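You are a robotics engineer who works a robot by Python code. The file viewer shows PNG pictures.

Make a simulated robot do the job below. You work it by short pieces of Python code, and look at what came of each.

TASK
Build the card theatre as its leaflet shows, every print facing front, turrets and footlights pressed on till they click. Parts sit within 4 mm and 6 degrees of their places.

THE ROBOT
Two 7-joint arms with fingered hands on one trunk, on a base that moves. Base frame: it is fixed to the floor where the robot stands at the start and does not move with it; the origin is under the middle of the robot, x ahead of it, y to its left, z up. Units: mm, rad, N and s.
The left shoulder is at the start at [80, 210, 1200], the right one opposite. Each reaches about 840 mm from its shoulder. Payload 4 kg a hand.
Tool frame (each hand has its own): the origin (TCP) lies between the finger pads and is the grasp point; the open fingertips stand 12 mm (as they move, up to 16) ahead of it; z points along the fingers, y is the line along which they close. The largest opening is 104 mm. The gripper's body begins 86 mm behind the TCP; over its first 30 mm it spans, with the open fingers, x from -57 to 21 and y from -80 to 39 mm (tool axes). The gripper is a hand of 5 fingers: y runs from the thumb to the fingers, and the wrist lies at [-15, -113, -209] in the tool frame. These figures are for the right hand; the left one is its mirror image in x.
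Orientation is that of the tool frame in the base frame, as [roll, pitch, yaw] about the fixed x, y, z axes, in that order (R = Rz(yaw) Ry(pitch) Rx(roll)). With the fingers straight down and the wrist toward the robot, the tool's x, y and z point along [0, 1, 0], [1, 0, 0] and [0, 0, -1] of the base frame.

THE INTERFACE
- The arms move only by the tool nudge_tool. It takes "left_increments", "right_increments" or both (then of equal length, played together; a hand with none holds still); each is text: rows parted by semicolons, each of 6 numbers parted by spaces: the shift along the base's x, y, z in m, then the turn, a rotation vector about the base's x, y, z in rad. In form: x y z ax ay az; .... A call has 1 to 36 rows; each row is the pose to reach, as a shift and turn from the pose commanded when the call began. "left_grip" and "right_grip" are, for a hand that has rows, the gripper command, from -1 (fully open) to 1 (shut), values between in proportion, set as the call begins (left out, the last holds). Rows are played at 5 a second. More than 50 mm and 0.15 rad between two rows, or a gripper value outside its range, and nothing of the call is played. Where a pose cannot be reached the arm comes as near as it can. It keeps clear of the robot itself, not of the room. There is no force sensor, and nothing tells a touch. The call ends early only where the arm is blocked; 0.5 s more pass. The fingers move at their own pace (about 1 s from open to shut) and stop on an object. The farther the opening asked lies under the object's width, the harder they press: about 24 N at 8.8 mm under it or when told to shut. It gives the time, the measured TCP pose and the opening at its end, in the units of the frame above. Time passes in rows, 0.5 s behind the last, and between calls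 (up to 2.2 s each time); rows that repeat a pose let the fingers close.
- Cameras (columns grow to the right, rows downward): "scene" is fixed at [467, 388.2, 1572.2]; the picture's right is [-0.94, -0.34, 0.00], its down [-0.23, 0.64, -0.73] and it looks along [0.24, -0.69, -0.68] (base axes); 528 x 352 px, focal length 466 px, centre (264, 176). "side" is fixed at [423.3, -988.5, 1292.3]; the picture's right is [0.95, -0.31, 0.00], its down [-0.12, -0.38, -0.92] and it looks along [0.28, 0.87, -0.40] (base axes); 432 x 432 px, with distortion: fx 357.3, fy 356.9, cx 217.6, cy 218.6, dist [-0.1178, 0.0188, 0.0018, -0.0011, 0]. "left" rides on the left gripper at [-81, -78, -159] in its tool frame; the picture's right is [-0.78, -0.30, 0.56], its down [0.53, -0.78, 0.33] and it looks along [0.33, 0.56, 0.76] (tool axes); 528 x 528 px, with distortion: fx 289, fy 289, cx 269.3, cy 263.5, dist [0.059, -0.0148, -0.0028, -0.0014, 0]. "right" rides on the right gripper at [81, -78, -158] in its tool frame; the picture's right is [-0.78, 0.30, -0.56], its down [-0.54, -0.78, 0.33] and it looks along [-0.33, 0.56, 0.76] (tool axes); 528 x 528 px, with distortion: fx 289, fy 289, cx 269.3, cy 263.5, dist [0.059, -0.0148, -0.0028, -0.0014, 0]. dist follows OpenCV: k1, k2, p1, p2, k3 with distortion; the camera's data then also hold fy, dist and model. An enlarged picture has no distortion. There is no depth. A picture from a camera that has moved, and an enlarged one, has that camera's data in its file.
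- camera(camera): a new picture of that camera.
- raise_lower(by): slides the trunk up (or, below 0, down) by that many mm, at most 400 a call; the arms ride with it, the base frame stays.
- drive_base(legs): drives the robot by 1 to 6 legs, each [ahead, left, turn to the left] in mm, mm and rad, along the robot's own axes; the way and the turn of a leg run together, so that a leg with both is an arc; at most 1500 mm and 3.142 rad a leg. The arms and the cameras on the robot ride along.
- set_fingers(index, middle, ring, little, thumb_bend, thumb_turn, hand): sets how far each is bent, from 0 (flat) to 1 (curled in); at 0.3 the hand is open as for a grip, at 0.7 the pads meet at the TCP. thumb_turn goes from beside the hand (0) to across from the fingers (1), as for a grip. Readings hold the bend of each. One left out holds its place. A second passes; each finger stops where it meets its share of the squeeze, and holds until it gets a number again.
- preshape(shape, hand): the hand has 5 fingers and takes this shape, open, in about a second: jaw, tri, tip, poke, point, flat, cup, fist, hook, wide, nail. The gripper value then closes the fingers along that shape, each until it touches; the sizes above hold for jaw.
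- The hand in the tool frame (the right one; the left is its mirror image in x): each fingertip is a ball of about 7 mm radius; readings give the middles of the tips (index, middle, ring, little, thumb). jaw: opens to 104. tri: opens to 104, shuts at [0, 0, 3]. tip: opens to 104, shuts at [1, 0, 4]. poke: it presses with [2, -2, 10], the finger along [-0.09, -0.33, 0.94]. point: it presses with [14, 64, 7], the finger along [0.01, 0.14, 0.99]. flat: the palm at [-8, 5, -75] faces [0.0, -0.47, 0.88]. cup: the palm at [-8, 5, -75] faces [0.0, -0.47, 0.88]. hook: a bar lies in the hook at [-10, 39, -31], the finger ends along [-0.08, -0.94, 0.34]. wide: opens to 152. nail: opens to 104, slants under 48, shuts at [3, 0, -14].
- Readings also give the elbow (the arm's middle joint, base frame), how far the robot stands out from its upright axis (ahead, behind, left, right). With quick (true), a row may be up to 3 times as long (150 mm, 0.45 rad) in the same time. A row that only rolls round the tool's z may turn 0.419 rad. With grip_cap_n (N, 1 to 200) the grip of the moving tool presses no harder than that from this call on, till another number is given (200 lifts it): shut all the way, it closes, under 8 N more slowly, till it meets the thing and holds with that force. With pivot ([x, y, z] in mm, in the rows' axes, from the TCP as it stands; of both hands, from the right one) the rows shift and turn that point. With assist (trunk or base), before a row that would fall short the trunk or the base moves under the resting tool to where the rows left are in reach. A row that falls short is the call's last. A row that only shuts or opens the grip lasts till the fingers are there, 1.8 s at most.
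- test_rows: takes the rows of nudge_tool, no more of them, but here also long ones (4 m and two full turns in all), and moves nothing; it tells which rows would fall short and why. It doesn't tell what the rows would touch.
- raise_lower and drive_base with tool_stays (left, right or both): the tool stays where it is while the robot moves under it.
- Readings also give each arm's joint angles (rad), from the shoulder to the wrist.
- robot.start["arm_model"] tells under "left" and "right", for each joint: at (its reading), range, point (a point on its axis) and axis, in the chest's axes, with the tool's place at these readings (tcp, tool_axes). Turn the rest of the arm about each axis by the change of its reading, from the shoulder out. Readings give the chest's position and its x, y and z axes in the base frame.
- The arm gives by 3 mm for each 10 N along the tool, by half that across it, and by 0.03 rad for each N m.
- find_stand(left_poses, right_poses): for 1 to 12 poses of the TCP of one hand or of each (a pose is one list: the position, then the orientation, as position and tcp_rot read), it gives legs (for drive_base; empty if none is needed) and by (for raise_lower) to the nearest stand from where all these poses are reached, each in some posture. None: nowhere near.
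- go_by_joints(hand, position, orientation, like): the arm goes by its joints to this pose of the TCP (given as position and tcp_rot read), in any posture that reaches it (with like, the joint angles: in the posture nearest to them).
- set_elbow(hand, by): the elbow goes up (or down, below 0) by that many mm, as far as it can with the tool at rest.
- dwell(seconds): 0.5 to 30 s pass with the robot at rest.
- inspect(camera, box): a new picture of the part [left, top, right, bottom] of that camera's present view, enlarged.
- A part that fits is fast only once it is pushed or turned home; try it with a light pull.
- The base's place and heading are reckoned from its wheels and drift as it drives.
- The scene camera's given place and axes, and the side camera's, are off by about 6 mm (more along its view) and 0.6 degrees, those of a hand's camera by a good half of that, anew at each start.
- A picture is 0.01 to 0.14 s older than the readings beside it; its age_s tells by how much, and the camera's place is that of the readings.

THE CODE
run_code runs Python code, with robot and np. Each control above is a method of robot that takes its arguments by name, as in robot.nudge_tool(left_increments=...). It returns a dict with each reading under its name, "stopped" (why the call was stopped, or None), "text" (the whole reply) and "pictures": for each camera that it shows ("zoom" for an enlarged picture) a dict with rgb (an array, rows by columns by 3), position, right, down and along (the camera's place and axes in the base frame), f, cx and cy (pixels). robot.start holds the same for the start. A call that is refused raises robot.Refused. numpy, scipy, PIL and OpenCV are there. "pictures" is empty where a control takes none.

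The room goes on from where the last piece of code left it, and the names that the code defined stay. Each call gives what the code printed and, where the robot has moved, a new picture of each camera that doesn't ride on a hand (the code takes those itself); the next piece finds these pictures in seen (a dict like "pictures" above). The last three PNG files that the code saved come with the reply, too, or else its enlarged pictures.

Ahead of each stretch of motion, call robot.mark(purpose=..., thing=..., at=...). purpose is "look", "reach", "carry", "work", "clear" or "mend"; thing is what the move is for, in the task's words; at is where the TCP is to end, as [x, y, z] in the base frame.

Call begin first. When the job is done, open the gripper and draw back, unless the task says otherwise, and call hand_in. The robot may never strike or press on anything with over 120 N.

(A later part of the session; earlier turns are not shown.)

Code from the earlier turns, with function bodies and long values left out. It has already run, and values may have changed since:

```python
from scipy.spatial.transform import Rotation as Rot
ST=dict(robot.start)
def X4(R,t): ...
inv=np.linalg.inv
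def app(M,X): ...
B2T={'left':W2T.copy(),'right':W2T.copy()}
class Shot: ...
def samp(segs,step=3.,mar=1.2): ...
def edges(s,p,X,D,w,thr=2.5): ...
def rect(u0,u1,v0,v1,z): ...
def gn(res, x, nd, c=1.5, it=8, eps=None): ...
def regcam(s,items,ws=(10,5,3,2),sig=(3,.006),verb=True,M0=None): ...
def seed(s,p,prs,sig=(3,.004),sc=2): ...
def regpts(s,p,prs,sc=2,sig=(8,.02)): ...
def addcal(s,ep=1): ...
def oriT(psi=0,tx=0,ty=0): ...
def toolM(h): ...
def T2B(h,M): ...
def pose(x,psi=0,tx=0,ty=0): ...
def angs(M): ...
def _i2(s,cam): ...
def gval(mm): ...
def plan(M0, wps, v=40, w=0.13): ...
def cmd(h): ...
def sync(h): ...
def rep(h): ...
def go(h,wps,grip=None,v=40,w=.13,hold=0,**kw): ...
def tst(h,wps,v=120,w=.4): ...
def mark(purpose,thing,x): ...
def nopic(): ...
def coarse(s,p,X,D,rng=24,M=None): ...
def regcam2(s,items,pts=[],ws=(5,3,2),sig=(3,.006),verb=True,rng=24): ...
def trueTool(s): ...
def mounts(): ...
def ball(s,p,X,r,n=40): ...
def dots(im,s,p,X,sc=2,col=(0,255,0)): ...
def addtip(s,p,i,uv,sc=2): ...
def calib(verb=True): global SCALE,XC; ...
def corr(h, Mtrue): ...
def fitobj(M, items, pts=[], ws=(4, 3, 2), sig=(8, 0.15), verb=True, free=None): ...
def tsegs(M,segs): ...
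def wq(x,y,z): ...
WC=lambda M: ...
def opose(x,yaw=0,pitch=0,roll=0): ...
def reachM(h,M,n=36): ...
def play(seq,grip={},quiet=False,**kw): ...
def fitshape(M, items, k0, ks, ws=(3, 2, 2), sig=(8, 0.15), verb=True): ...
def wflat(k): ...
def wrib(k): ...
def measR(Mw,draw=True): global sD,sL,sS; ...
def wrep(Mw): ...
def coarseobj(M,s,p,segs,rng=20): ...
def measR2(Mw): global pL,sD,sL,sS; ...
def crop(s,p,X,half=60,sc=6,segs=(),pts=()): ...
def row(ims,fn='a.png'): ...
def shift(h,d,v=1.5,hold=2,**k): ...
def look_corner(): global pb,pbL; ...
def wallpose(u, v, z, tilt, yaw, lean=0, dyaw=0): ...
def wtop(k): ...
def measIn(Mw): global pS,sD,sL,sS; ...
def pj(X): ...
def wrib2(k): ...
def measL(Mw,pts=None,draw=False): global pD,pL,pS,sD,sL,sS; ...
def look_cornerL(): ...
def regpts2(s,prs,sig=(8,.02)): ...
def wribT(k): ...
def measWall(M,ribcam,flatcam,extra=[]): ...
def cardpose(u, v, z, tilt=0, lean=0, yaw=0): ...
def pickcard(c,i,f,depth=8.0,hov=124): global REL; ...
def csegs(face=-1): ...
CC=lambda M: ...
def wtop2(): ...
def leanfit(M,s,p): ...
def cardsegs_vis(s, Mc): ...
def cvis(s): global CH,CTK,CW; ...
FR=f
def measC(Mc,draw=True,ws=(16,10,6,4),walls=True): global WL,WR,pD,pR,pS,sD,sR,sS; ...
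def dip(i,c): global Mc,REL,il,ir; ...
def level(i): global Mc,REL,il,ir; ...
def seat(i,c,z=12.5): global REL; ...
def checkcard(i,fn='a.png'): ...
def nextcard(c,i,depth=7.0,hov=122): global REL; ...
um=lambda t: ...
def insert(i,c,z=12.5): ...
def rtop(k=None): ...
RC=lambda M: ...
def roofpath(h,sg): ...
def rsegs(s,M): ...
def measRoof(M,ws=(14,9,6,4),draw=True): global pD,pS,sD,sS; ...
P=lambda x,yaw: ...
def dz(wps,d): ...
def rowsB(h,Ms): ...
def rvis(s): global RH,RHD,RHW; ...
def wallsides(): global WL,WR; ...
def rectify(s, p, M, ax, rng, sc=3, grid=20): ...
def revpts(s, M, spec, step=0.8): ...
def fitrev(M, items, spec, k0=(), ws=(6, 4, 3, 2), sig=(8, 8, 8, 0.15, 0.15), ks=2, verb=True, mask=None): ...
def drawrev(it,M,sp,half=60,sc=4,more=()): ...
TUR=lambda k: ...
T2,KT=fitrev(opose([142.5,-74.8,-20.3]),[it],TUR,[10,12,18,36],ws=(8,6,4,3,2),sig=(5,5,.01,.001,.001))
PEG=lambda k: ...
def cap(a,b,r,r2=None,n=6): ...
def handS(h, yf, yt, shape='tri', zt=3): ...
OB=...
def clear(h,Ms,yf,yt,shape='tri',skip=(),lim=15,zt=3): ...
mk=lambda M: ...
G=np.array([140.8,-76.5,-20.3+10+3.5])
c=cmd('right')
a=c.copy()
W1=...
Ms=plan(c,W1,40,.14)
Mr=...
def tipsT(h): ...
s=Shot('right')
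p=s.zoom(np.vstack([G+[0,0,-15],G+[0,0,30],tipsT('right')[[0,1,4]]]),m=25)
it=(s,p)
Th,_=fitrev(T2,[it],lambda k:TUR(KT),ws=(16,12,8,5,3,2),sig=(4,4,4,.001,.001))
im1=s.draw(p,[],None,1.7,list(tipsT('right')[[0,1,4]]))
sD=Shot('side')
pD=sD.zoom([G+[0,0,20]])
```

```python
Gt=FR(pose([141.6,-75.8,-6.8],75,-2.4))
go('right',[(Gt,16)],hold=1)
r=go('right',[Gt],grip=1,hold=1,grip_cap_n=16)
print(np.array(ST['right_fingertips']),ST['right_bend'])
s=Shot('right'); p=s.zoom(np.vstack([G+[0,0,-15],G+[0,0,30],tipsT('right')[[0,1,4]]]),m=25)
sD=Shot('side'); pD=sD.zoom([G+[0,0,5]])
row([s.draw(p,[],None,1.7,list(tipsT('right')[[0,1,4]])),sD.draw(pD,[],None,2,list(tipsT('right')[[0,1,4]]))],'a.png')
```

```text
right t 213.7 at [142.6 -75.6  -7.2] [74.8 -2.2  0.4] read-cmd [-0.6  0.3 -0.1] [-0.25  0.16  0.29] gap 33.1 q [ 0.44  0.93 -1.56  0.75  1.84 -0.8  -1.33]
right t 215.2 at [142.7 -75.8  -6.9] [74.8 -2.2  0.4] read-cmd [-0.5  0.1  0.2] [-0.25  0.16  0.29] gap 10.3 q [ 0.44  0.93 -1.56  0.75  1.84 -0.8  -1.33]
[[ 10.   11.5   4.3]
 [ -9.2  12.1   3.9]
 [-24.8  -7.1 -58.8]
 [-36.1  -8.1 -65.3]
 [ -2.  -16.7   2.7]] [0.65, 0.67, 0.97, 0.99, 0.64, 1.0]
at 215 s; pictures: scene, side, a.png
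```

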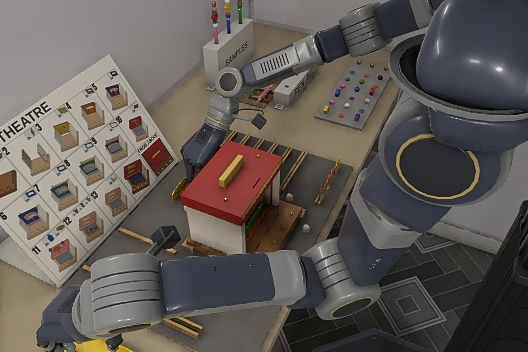

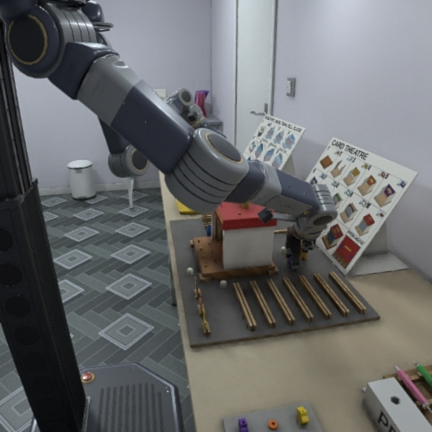

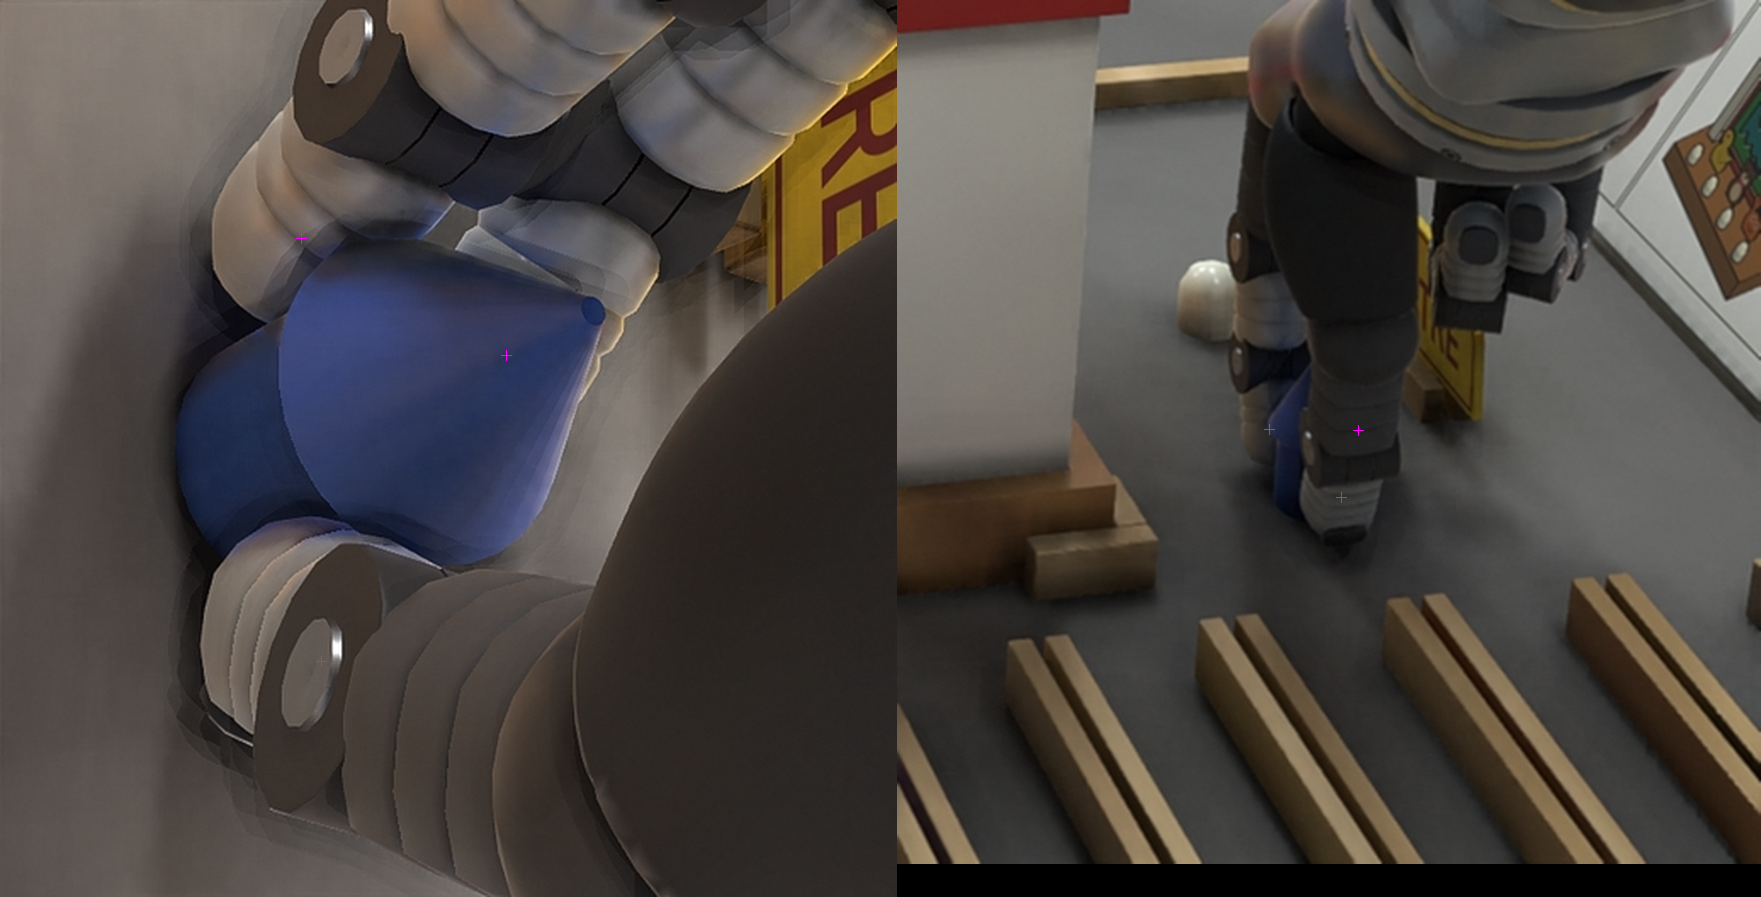

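```python
PGR=app(Mr,(-19.6,-67.6,0)); PGL=app(Mr,(-19.6,67.6,0)); print(PGR,PGL)
tgt=FR(pose(PGR+[0,0,26],0,-2.4))
W=[(FR(pose([141.6,-75.8,25],75,-2.4)),20),pose([138,-78,120],70,-2.4),pose([118,-78,168],55,-2.4),pose([40,-70,185],15,-2.4),FR(pose(PGR+[0,0,45],0,-2.4)),(tgt,14)]
Ms=plan(cmd('right'),W,42,.14); clear('right',Ms[1:],13,-17,lim=20)
if tst('right',W,42,.14):
    mark('carry','turret',PGR+[0,0,14.5]); go('right',W,v=42,w=.14,hold=1)
    sS=Shot('scene'); sD=Shot('side'); s=Shot('right'); X=PGR+[0,0,20]
    its=[(q,q.zoom([X+[0,0,30],X-[0,0,22]],m=4 if q.cam!='right' else 30)) for q in (sS,sD,s)]
    row([crop(q,p,X,h,sc)[0] for (q,p),h,sc in zip(its,(150,130,250),(2.1,2.4,1.3))])
    print(np.array(ST['right_fingertips']),ST['right_bend'])
```

```text
[  3.072 -66.58  131.193] [  2.551  68.619 131.263]
14 rows; near: {('fingers', 'signst'): (18.9, 0), ('fingers', 'handle'): (11.6, 13), ('fingers', 'roof'): (15.4, 13), ('thumb', 'roof'): (14.8, 13)}
15 every row is in reach
right t 218.6 at [  3.8 -66.9 156.2] [-0.1 -2.  -0.1] read-cmd [-0.9 -0.2 -0.8] [-0.21  0.18  0.29] gap 9.8 q [ 0.66  1.01 -1.86  2.04  0.26 -1.52  1.47]
[[  8.8  12.2   5.3]
 [ -9.3  10.3   2.6]
 [-25.6  -4.2 -65.5]
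 [-37.   -5.1 -69.9]
 [ -0.2 -16.3   3.2]] [0.65, 0.69, 1.0, 1.0, 0.64, 1.0]
at 219 s; pictures: scene, side, a.png
```

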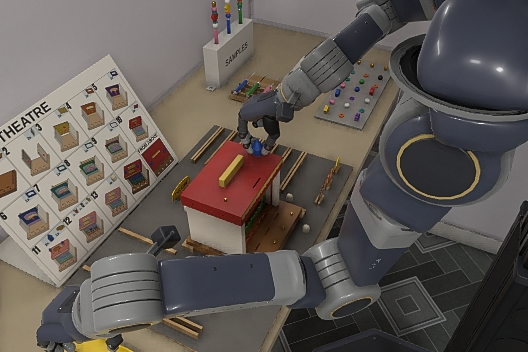

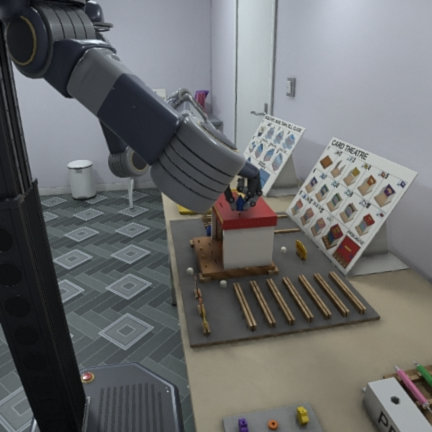

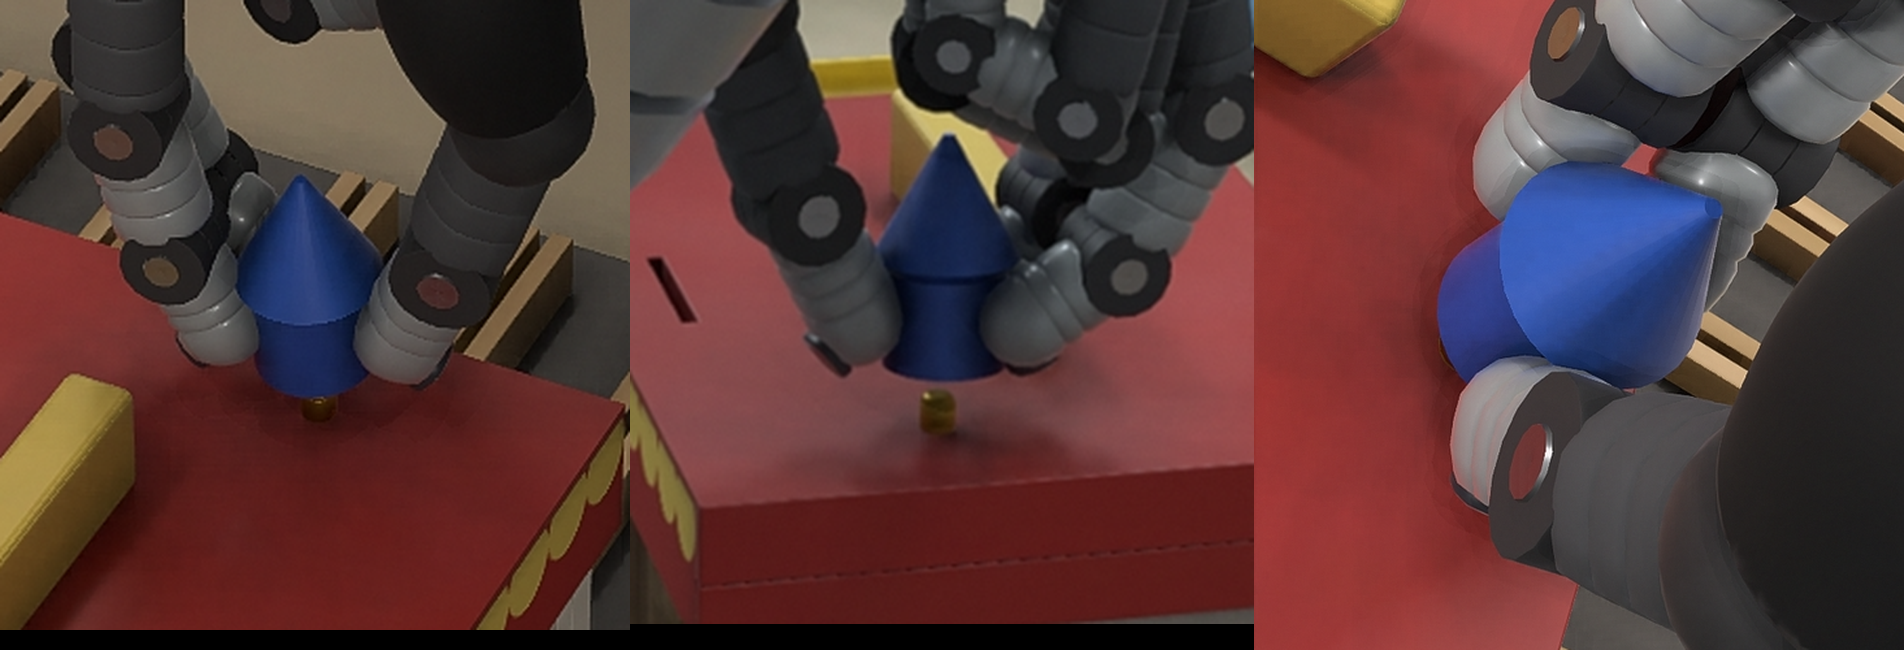

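```python
TURH=lambda k:[('s',KT[1],KT[2],.5,KT[3],18),('f',KT[0],0,50,14),('f',KT[1],KT[2],55,14)]
def measTur(M,ws=(10,7,5,3,2),sig=(5,5,5,.1,.1),cams=('scene','side'),draw=True):
    global its
    X=app(M,(0,0,15)); its=[(q,q.zoom([X])) for q in map(Shot,cams)]
    M,_=fitrev(M,its,TURH,ws=ws,sig=sig)
    if draw: row([drawrev(i,M,TURH(0),70,6) for i in its])
    return M
Mt=measTur(opose(PGR+[0,0,11.5]))
for i in its:
    Mp,k=fitrev(opose(PGR),[i],lambda k:[('s',2.85,0,2.85,3.5,6),('f',2.85,0,70,8)],ws=(4,3,2),sig=(3,3,.01,.001,.001))
Mp,k=fitrev(opose(PGR),its,lambda k:[('s',k[0],0,k[0],3,6),('f',k[0],0,70,8)],[2.9],ws=(4,3,2),sig=(3,3,.3,.001,.001),ks=.2)
```

```text
rev ['scene 57/64', 'side 61/64'] pos [  3.45 -66.92 142.63] axis deg [1.1 4.4] k [] sd [0.14 0.15 0.04]
rev ['scene 16/18'] pos [  3.04 -67.04 131.19] axis deg [-0.  0.] k [] sd [0.11 0.15 0.01]
rev ['side 20/20'] pos [  2.84 -66.4  131.19] axis deg [-0. -0.] k [] sd [0.12 0.27 0.01]
rev ['scene 19/20', 'side 20/20'] pos [  2.8  -66.67 131.28] axis deg [-0. -0.] k [2.7] sd [0.06 0.1  0.1 ]
at 219 s; pictures: a.png
```

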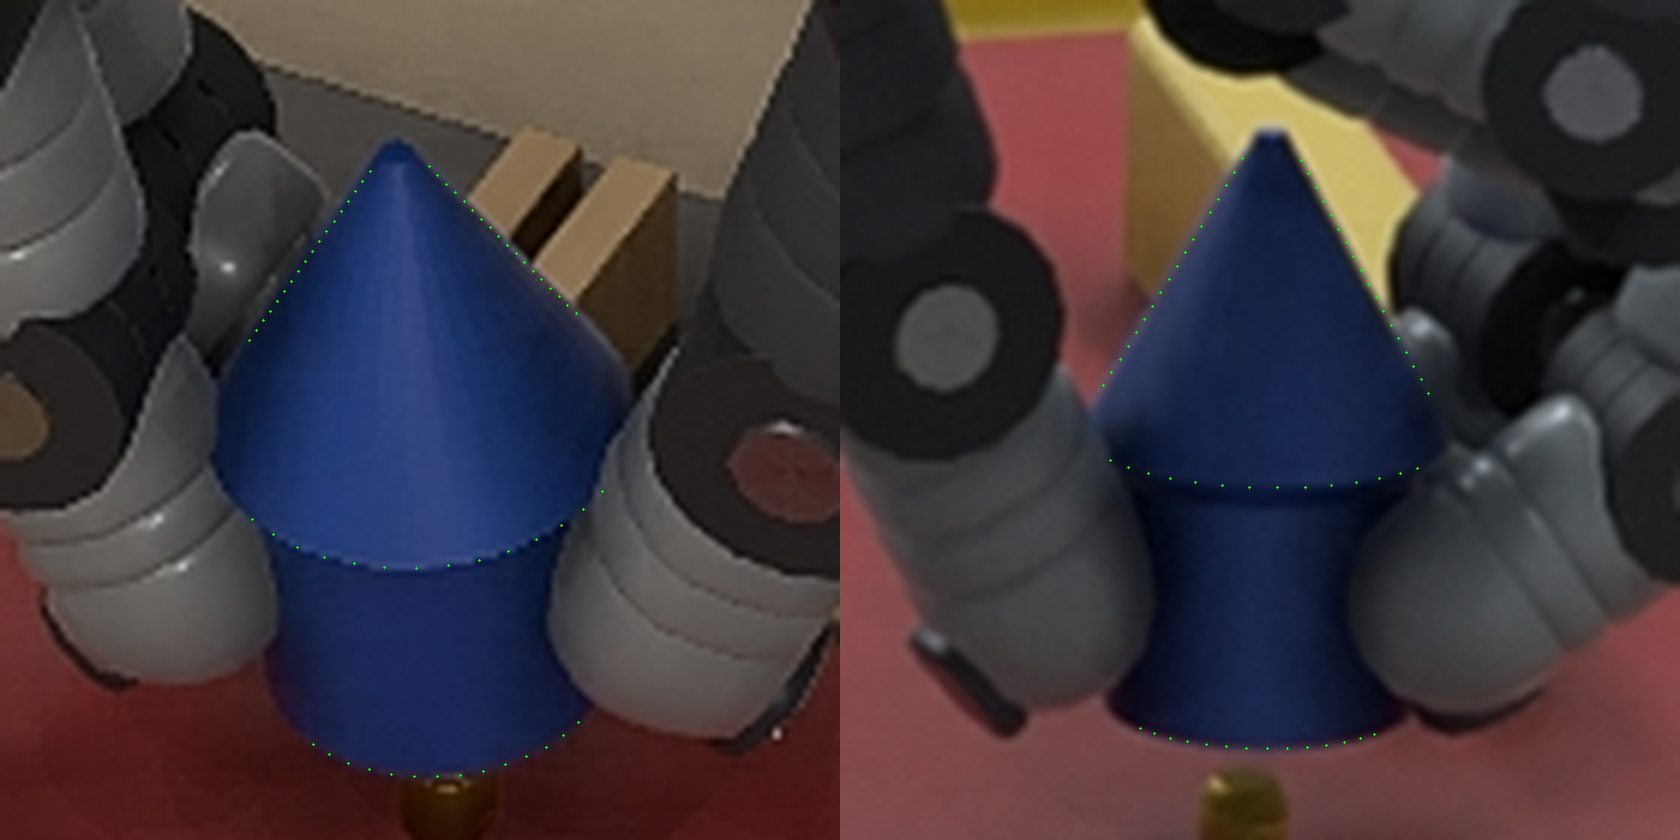

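```python
def upright(M,x):
    # the same pose with its axis turned plumb, at x
    z=M[:3,2]; ax=np.cross(z,[0,0,1.]); R=Rot.from_rotvec(ax/np.linalg.norm(ax)*np.arcsin(np.linalg.norm(ax))).as_matrix(); return X4(R@M[:3,:3],np.array(x,float))
REL=inv(Mt)@cmd('right'); PG=np.array([2.85,-66.67,131.25])
mark('work','turret',PG+[0,0,14])
go('right',[(upright(Mt,PG+[0,0,8])@REL,3),(upright(Mt,PG+[0,0,0.5])@REL,2)],w=.04,hold=1)
Mt=measTur(upright(Mt,PG+[0,0,1]))
```

```text
right t 220.7 at [  3.4 -66.3 146.4] [-0.6 -3.   4.3] read-cmd [-0.4  1.2  0.3] [-0.23  0.17  0.03] gap 9.7 q [ 0.76  0.98 -1.93  2.05  0.2  -1.41  1.5 ]
rev ['scene 53/64', 'side 50/62'] pos [  3.42 -66.38 132.52] axis deg [ 0.6 -0.9] k [] sd [0.15 0.16 0.05]
at 221 s; pictures: scene, side, a.png
```

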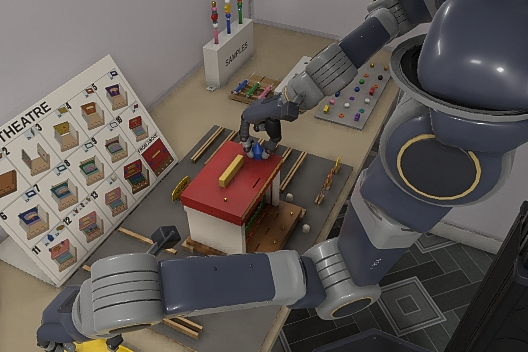

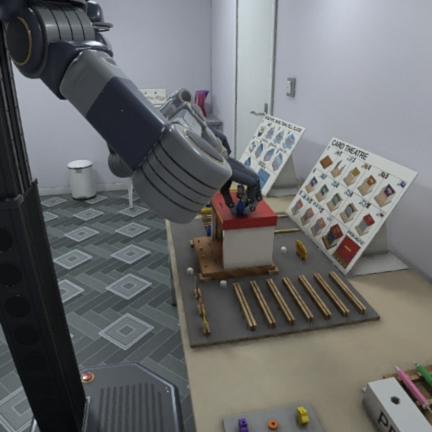

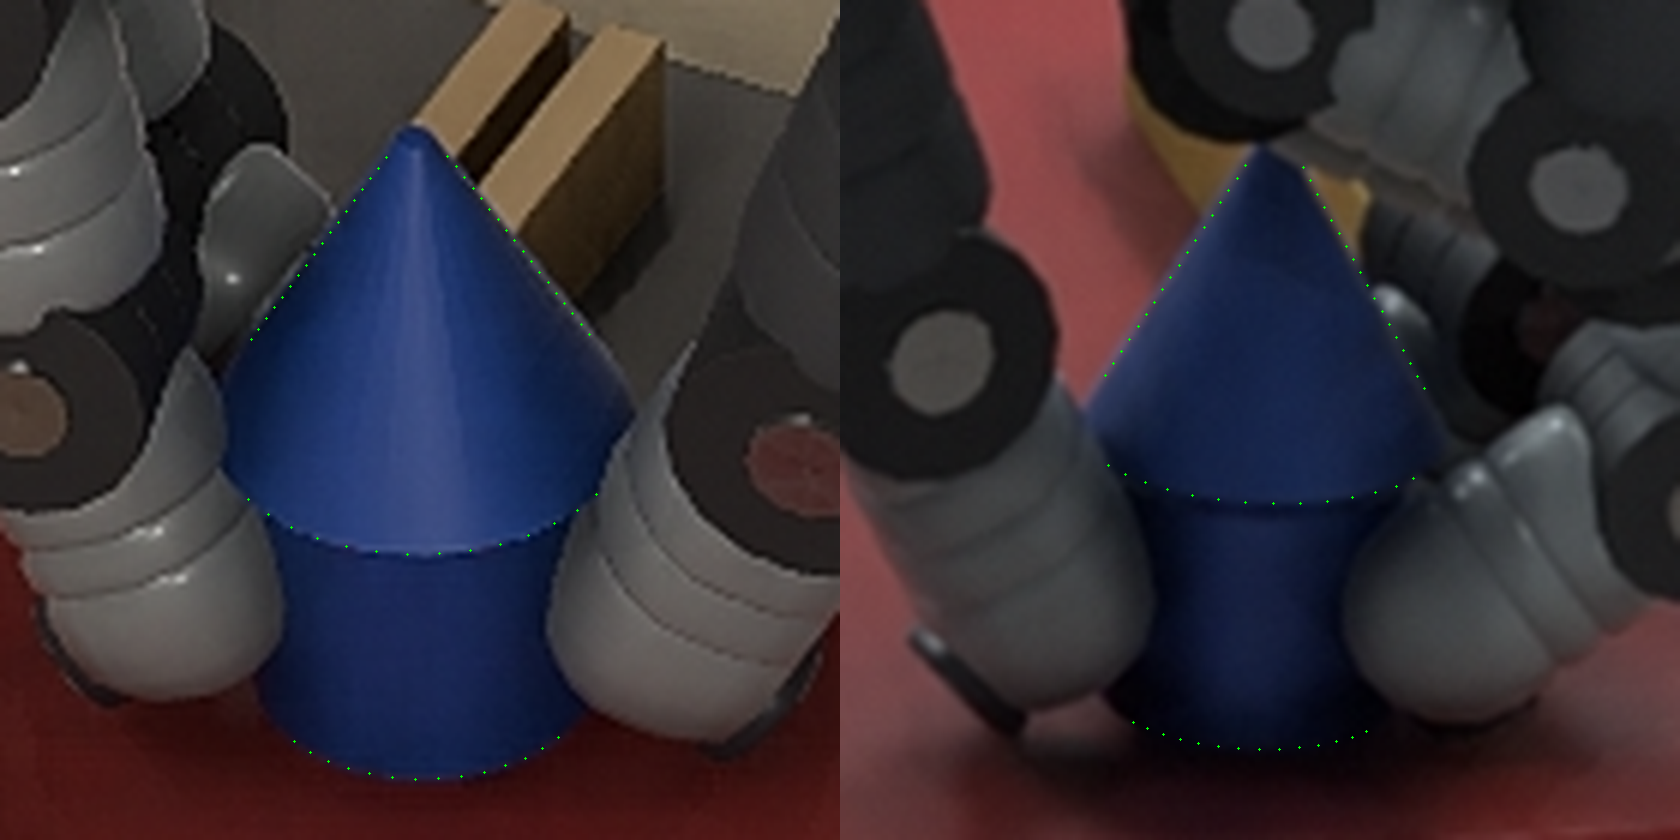

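```python
c0=cmd('right')
shift('right',[0,0,-5.5],v=2,hold=1)
Mt=measTur(upright(Mt,PG+[0,0,.3]),ws=(7,5,3,2)); print(np.array(ST['right_fingertips'])[[0,1,4]]); Mr2=measRoof(Mr,ws=(5,4),draw=False)
```

```text
right t 221.9 at [  3.2 -66.9 144.7] [-0.5 -3.2  4.5] read-cmd [-0.6  0.6  4.1] [-0.   -0.    0.19] gap 9.5 q [ 0.77  0.97 -1.94  2.05  0.19 -1.4   1.5 ]
rev ['scene 54/64', 'side 52/64'] pos [  3.14 -66.35 131.28] axis deg [ 0.1 -0.3] k [] sd [0.14 0.16 0.04]
[[ 10.   11.5   4.4]
 [ -9.3  10.3   2.6]
 [ -0.9 -14.6   3.3]]
fit ['scene 320/361', 'side 251/306'] [] pos [ 22.44   1.43 131.08] zyx [0.21 0.05 0.11]
at 222 s; pictures: scene, side, a.png
```

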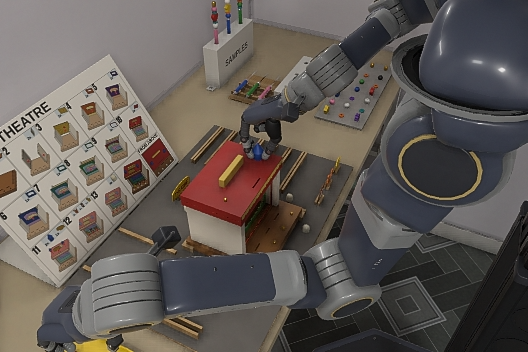

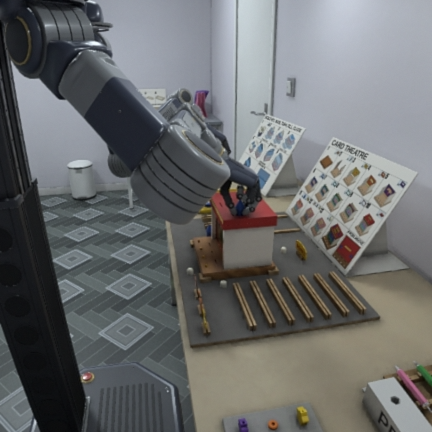

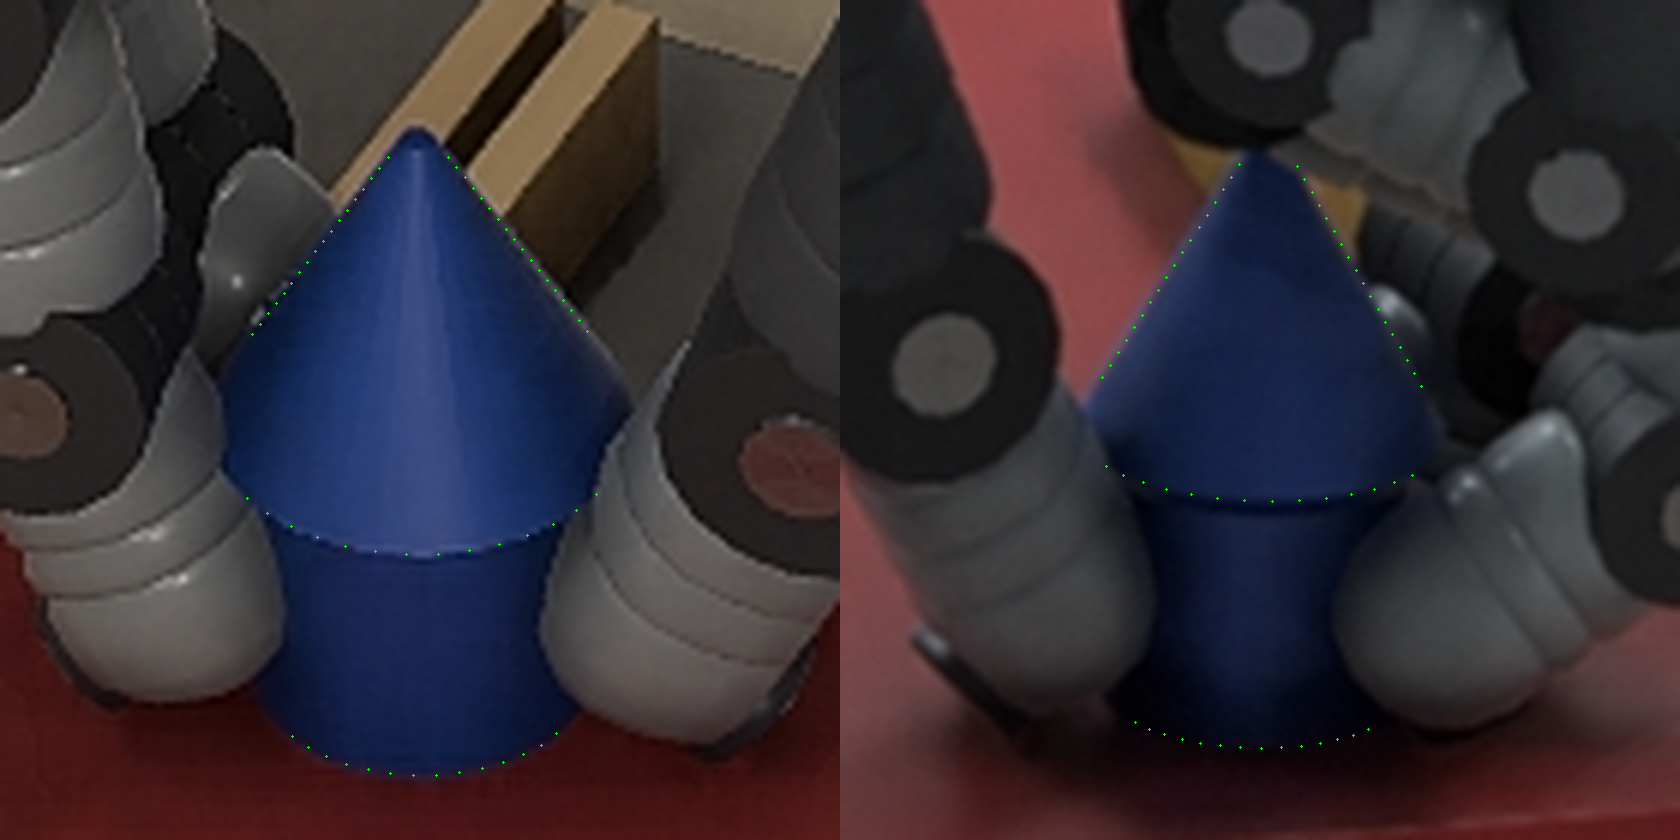

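```python
shift('right',[0,0,4.3+2.6],v=2.5,hold=1)
Mt=measTur(upright(Mt,PG+[0,0,2]),ws=(9,7,5,3,2)); Mr2=measRoof(Mr,ws=(9,6,4),draw=False); print('turret in the roof frame',app(inv(Mr2),Mt[:3,3]).round(2))
```

```text
right t 223.1 at [  4.6 -68.1 146.9] [-0.7 -3.   4.3] read-cmd [ 0.8 -0.5 -0.5] [-0.23  0.11 -0.03] gap 9.9 q [ 0.76  0.98 -1.94  2.05  0.2  -1.4   1.5 ]
rev ['scene 53/64', 'side 56/64'] pos [  3.35 -66.97 133.49] axis deg [-0.1  0.5] k [] sd [0.14 0.16 0.04]
fit ['scene 308/358', 'side 274/316'] [] pos [ 22.55   0.57 132.23] zyx [ 0.28  0.05 -0.79]
turret in the roof frame [-19.53 -67.45   0.32]
at 223 s; pictures: scene, side, a.png
```

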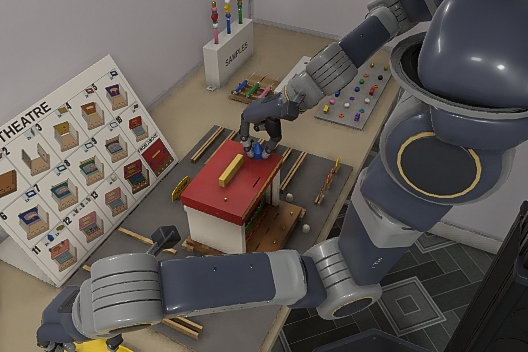

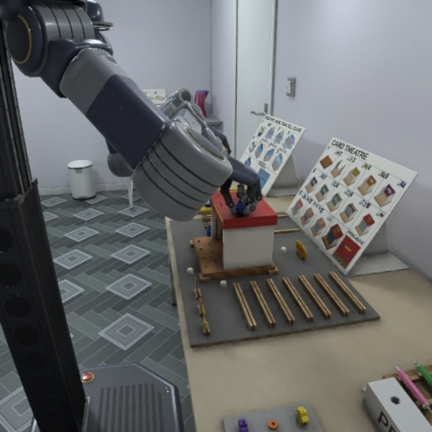

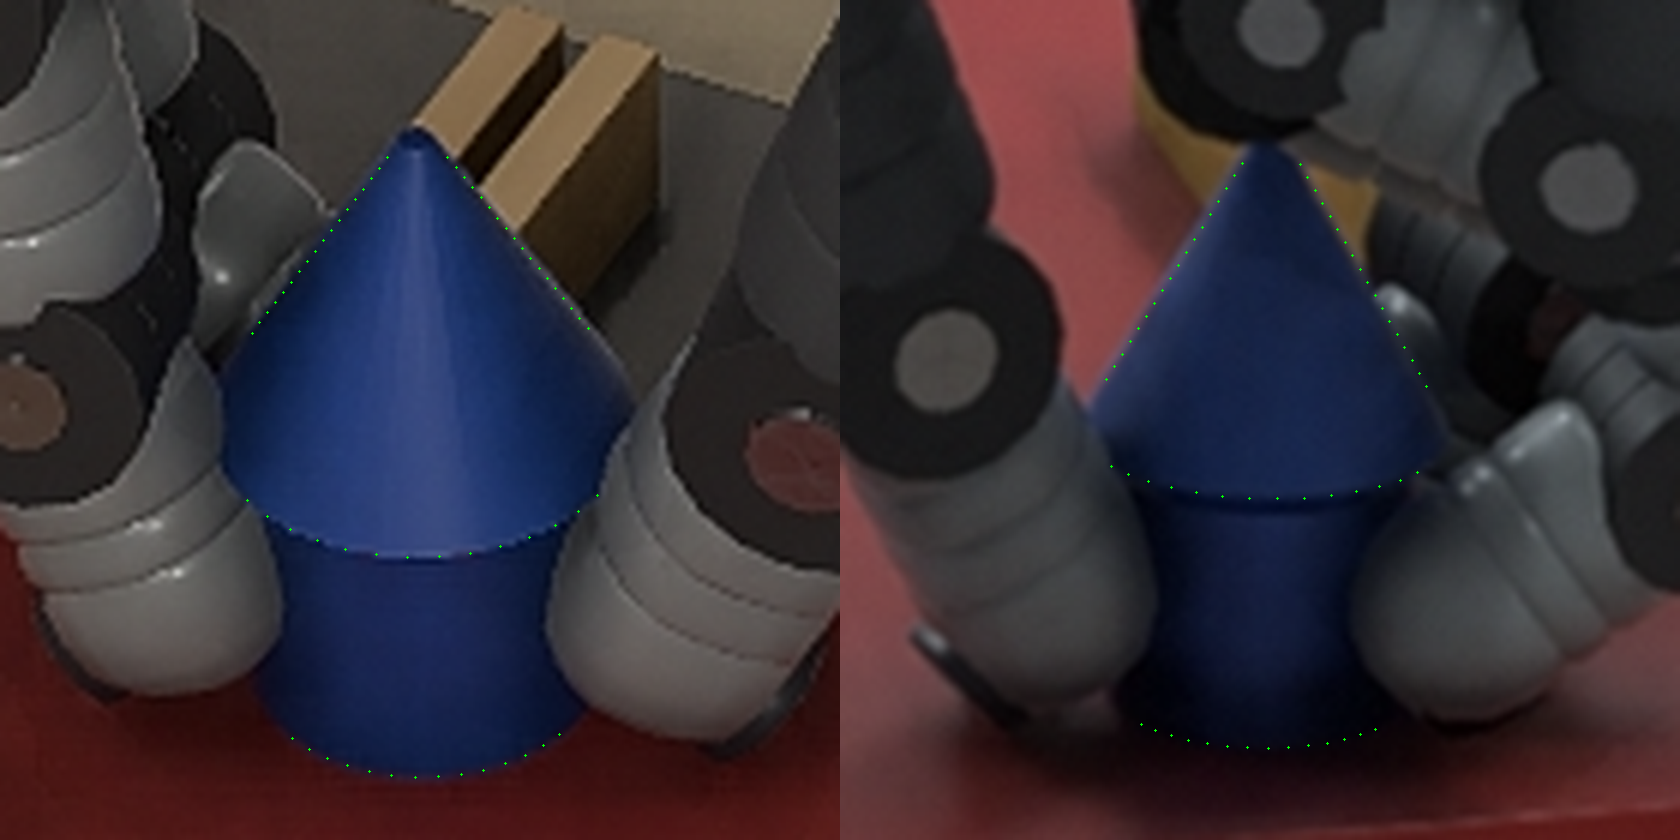

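```python
sS=Shot('scene'); sD=Shot('side'); X=np.array([183,-30,0.]); pS=sS.zoom([X]); pD=sD.zoom([X])
Ms0=X4(np.array([[0,0,1],[-1,0,0],[0,-1,0]],float),X*[1,1,0])  # x to the right (-v), y down, z back
row([rectify(s,p,opose([181.7,0,0]),(1,2),(20,-80,35,-30),9,10) for s,p in ((sS,pS),(sD,pD))])
```

```text
at 223 s; pictures: a.png
```

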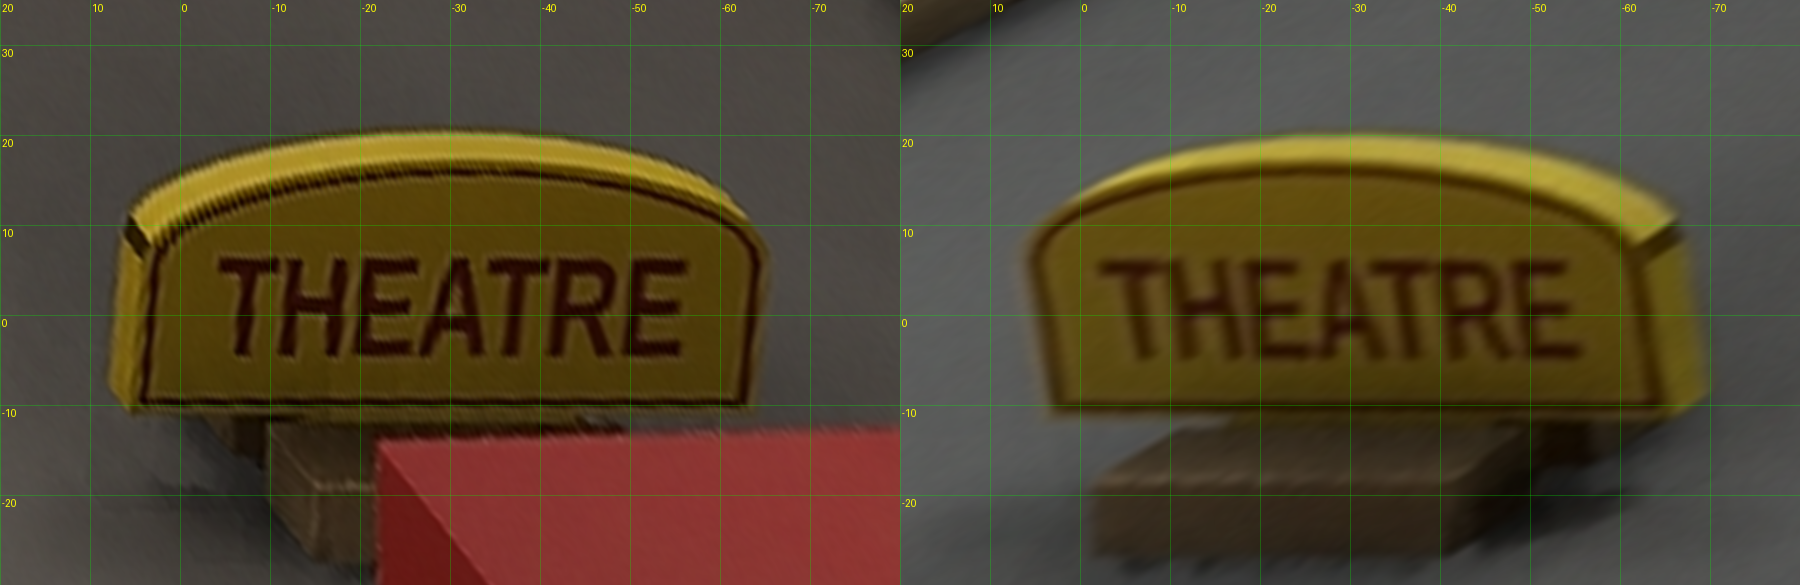

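```python
am=robot.start['arm_model']['right']; print(am)
def b2t(h,X): return app(B2T[h],np.array(X,float))/SCALE
print('elbow',b2t('right',ST['right_elbow']),'wrist',app(toolM('right'),(-15,-113,-209)),'chest',b2t('right',ST['chest position']),ST['chest axes'])
```

```text
{'at': [1.42698, 1.19817, -0.50039, 1.84935, 1.27409, -2.01271, 0.01623], 'range': [[-1.8675, 1.8675], [-1.15192, 2.16421], [-2.56563, 2.56563], [0.03491, 2.56563], [-2.86234, 2.86234], [-2.00713, 2.00713], [-3.00197, 3.00197]], 'point': [[77.7, -207.5, 70.7], [77.9, -207.6, 0.7], [89.9, -290.6, -31.9], [107.7, -479.4, -124.3], [146.6, -458.7, -36.8], [240.9, -455.1, 144.1], [283.2, -455.3, 88.3]], 'axis': [[0.0018, -0.002, -1.0], [-0.9897, -0.1433, -0.0015], [0.1341, -0.9225, -0.3621], [-0.8441, -0.2977, 0.446], [0.4623, 0.0174, 0.8866], [0.013, -0.9998, 0.0128], [0.6038, -0.0024, -0.7971]], 'slides': [False, False, False, False, False, False, False], 'tcp': [354.9, -440.8, -64.9], 'tool_axes': [[-0.0001, 1.0, -0.003], [1.0, 0.0001, 0.0025], [0.0025, -0.003, -1.0]]}
elbow [-157.472 -394.677  337.963] wrist [-119.582  -97.086  347.958] chest [-402.196    2.947  498.206] [[0.9929, -0.1191, -0.0021], [0.1191, 0.9929, -0.0001], [0.0021, -0.0001, 1.0]]
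at 223 s; pictures: none, as the robot has not moved
```

```python
OB['turR']=((-9,-79,131),(15,-54,170))
GS=np.array([182.3,-29.7,11.5])
for tx,ty in ((0,0),(0,15),(1.5,10),(0,25)):
    print(tx,ty,end=' '); clear('right',[pose(GS+[0,0,z],0,tx,ty) for z in (0,10,20,40,80)],17,-18,skip=['signst'],lim=25)
c=cmd('right'); c1=c.copy(); c1[2,3]-=2.4; a=c1.copy(); a[2,3]=195
W=[pose([70,-55,200],0,-1,7),pose([160,-35,170],0,1,10),pose([184,-29.7,100],0,1.5,10),(FR(pose(GS+[0,0,26],0,1.5,10)),30)]
Ms=plan(a,W,42,.14); clear('right',Ms,22,-23,lim=25); tst('right',[c1,a]+W+[FR(pose(GS,0,1.5,10))],42,.14)
```

```text
0 0 5 rows; near: {('fingers', 'mat'): (20.8, 0), ('thumb', 'mat'): (21.3, 0), ('thumb', 'F3'): (20.6, 0), ('wrist', 'roof'): (7.0, 0), ('wrist', 'house'): (24.7, 0), ('camera', 'roof'): (22.1, 0)}
0 15 5 rows; near: {('fingers', 'mat'): (18.6, 0), ('thumb', 'mat'): (21.4, 0), ('thumb', 'F3'): (19.9, 0), ('wrist', 'roof'): (0.2, 0), ('wrist', 'house'): (18.9, 0), ('wrist', 'turR'): (23.9, 0)}
1.5 10 5 rows; near: {('fingers', 'mat'): (18.9, 0), ('thumb', 'mat'): (21.8, 0), ('thumb', 'F3'): (20.3, 0), ('wrist', 'roof'): (7.2, 0)}
0 25 5 rows; near: {('fingers', 'mat'): (17.4, 0), ('thumb', 'mat'): (21.6, 0), ('thumb', 'F3'): (19.5, 0), ('wrist', 'roof'): (-1.9, 0), ('wrist', 'house'): (14.8, 0)}
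9 rows; near: {('thumb', 'turR'): (15.0, 0), ('fingers', 'signst'): (19.6, 8), ('thumb', 'signst'): (21.3, 8)}
11 every row is in reach
at 223 s; pictures: scene, side
```

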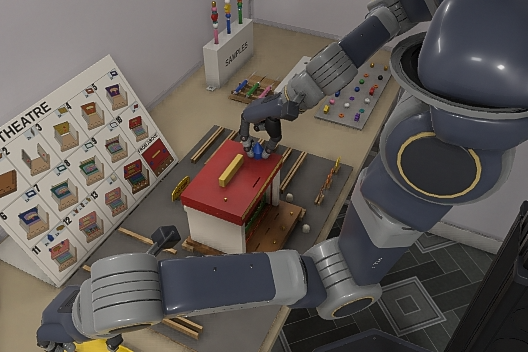

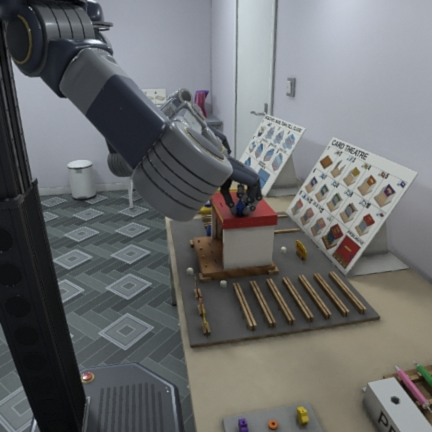

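```python
go('right',[c1],v=2.5,quiet=True)
mark('clear','turret',a[:3,3])
play({'right':[c1,c1]+plan(c1,[a],20)},{'right':gval(32)},quiet=True)
mark('reach','sign',GS)
W=[pose([70,-55,200],0,-1,2),pose([160,-35,170],0,1,0),pose([184,-29.7,100],0,1.5,0),(FR(pose(GS+[0,0,24],0,1.5,0)),30)]
go('right',W,v=42,w=.14,hold=1)
Mr=measRoof(Mr,ws=(6,4),draw=False)
sS=Shot('scene'); sD=Shot('side'); s=Shot('right'); tp=list(tipsT('right')[[0,1,4]])
pD=sD.zoom([GS+[20,0,-30],GS+[-130,0,170]]); p=s.zoom([GS+[0,40,-20],GS+[0,-40,-20]]+tp,m=20)
row([sD.draw(pD,[],None,2,tp),s.draw(p,[],None,1.7,tp)],'a.png')
row([rectify(s,p,opose([181.7,0,0]),(1,2),(20,-80,35,-30),9,10)],'b.png')
```

```text
right t 228.2 at [183.3 -25.9  36.5] [-0.5  1.8  0. ] read-cmd [-0.6  3.9  1.2] [-0.1   0.01 -0.11] gap 33.7 q [ 0.21  0.97 -1.59  1.03  0.45 -0.95  1.19]
fit ['scene 310/362', 'side 336/368'] [] pos [ 22.25   0.97 131.1 ] zyx [0.16 0.14 0.01]
at 228 s; pictures: scene, side, a.png, b.png
```

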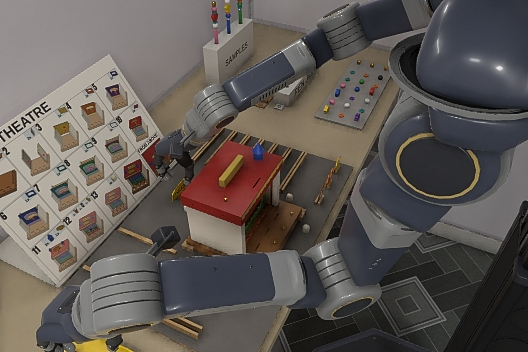

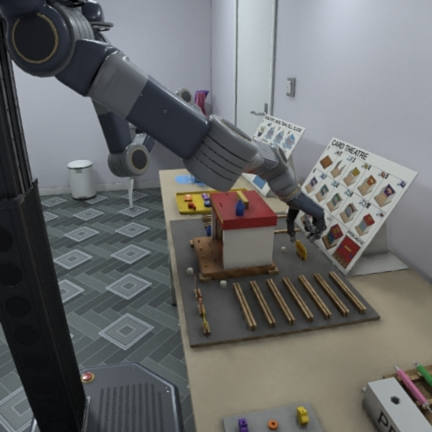

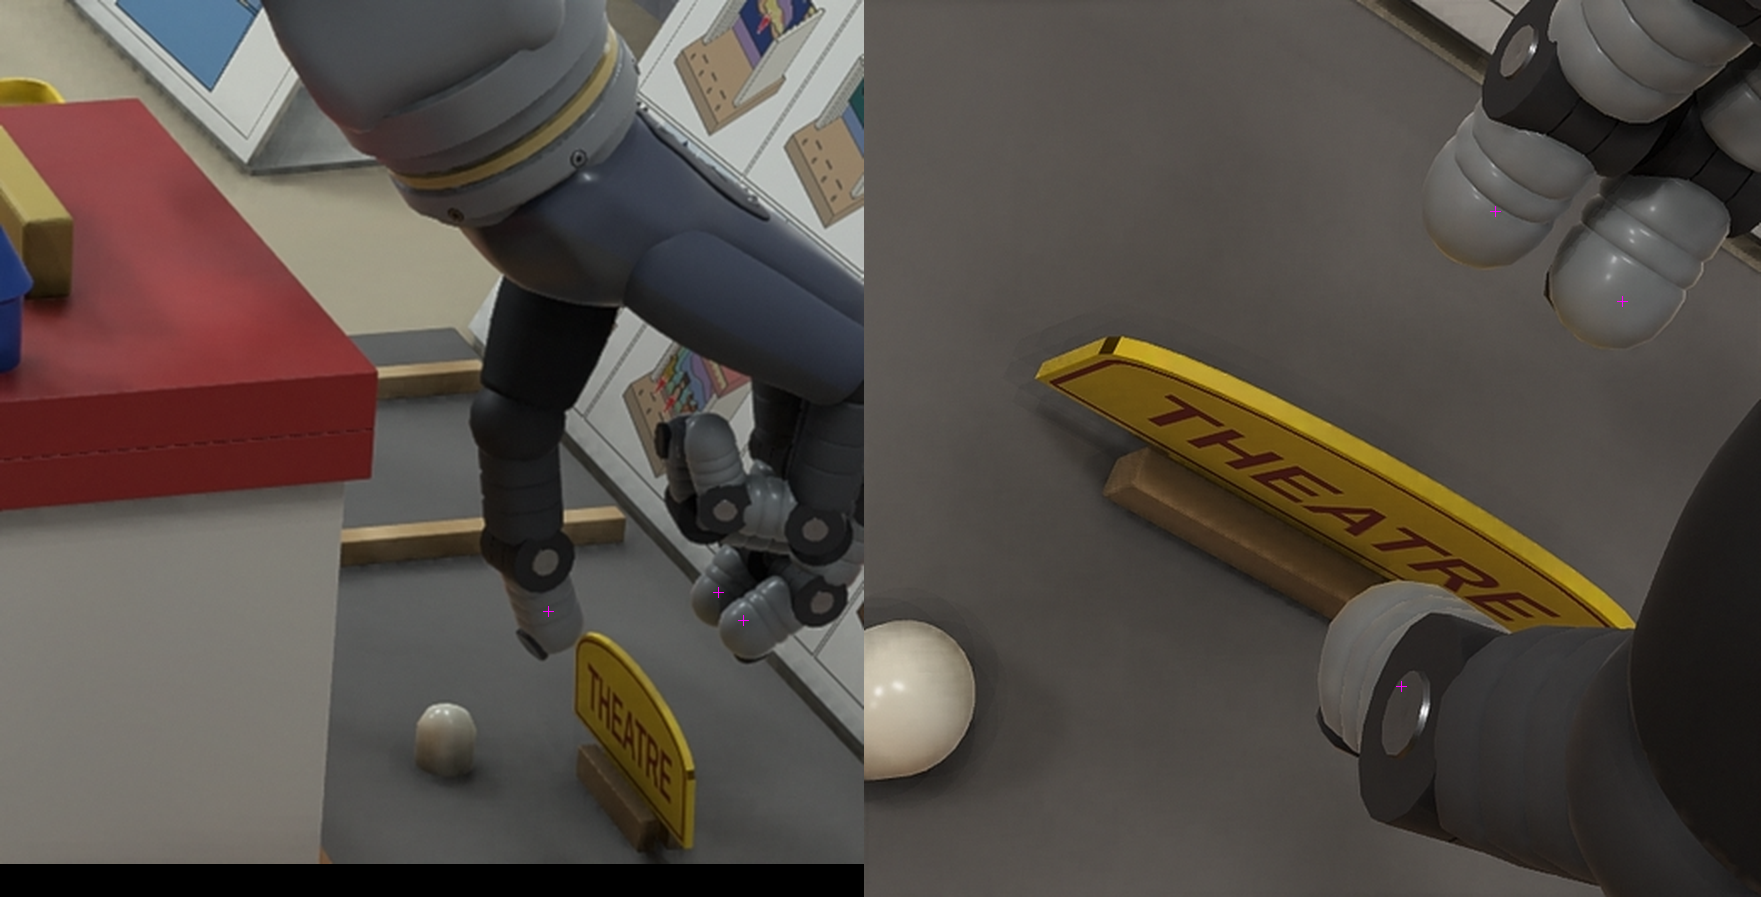

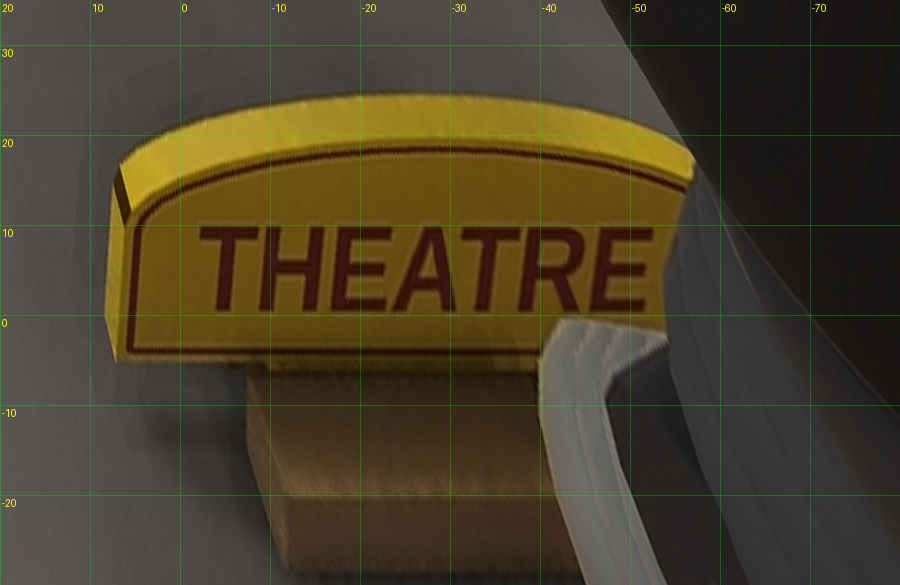

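```python
for uv in [(400,195),(340,128),(300,70),(268,10)]: print(sD.on(pD,uv,1,-45).round(1), sD.on(pD,uv,1,-30).round(1))
```

```text
[105.3 -45.  153.9] [111.2 -30.  147.9]
[ 90.1 -45.  170.8] [ 95.7 -30.  165.2]
[ 80. -45. 185.] [ 85.3 -30.  179.6]
[ 71.9 -45.  199.2] [ 77.  -30.  194.2]
at 228 s; pictures: none, as the robot has not moved
```

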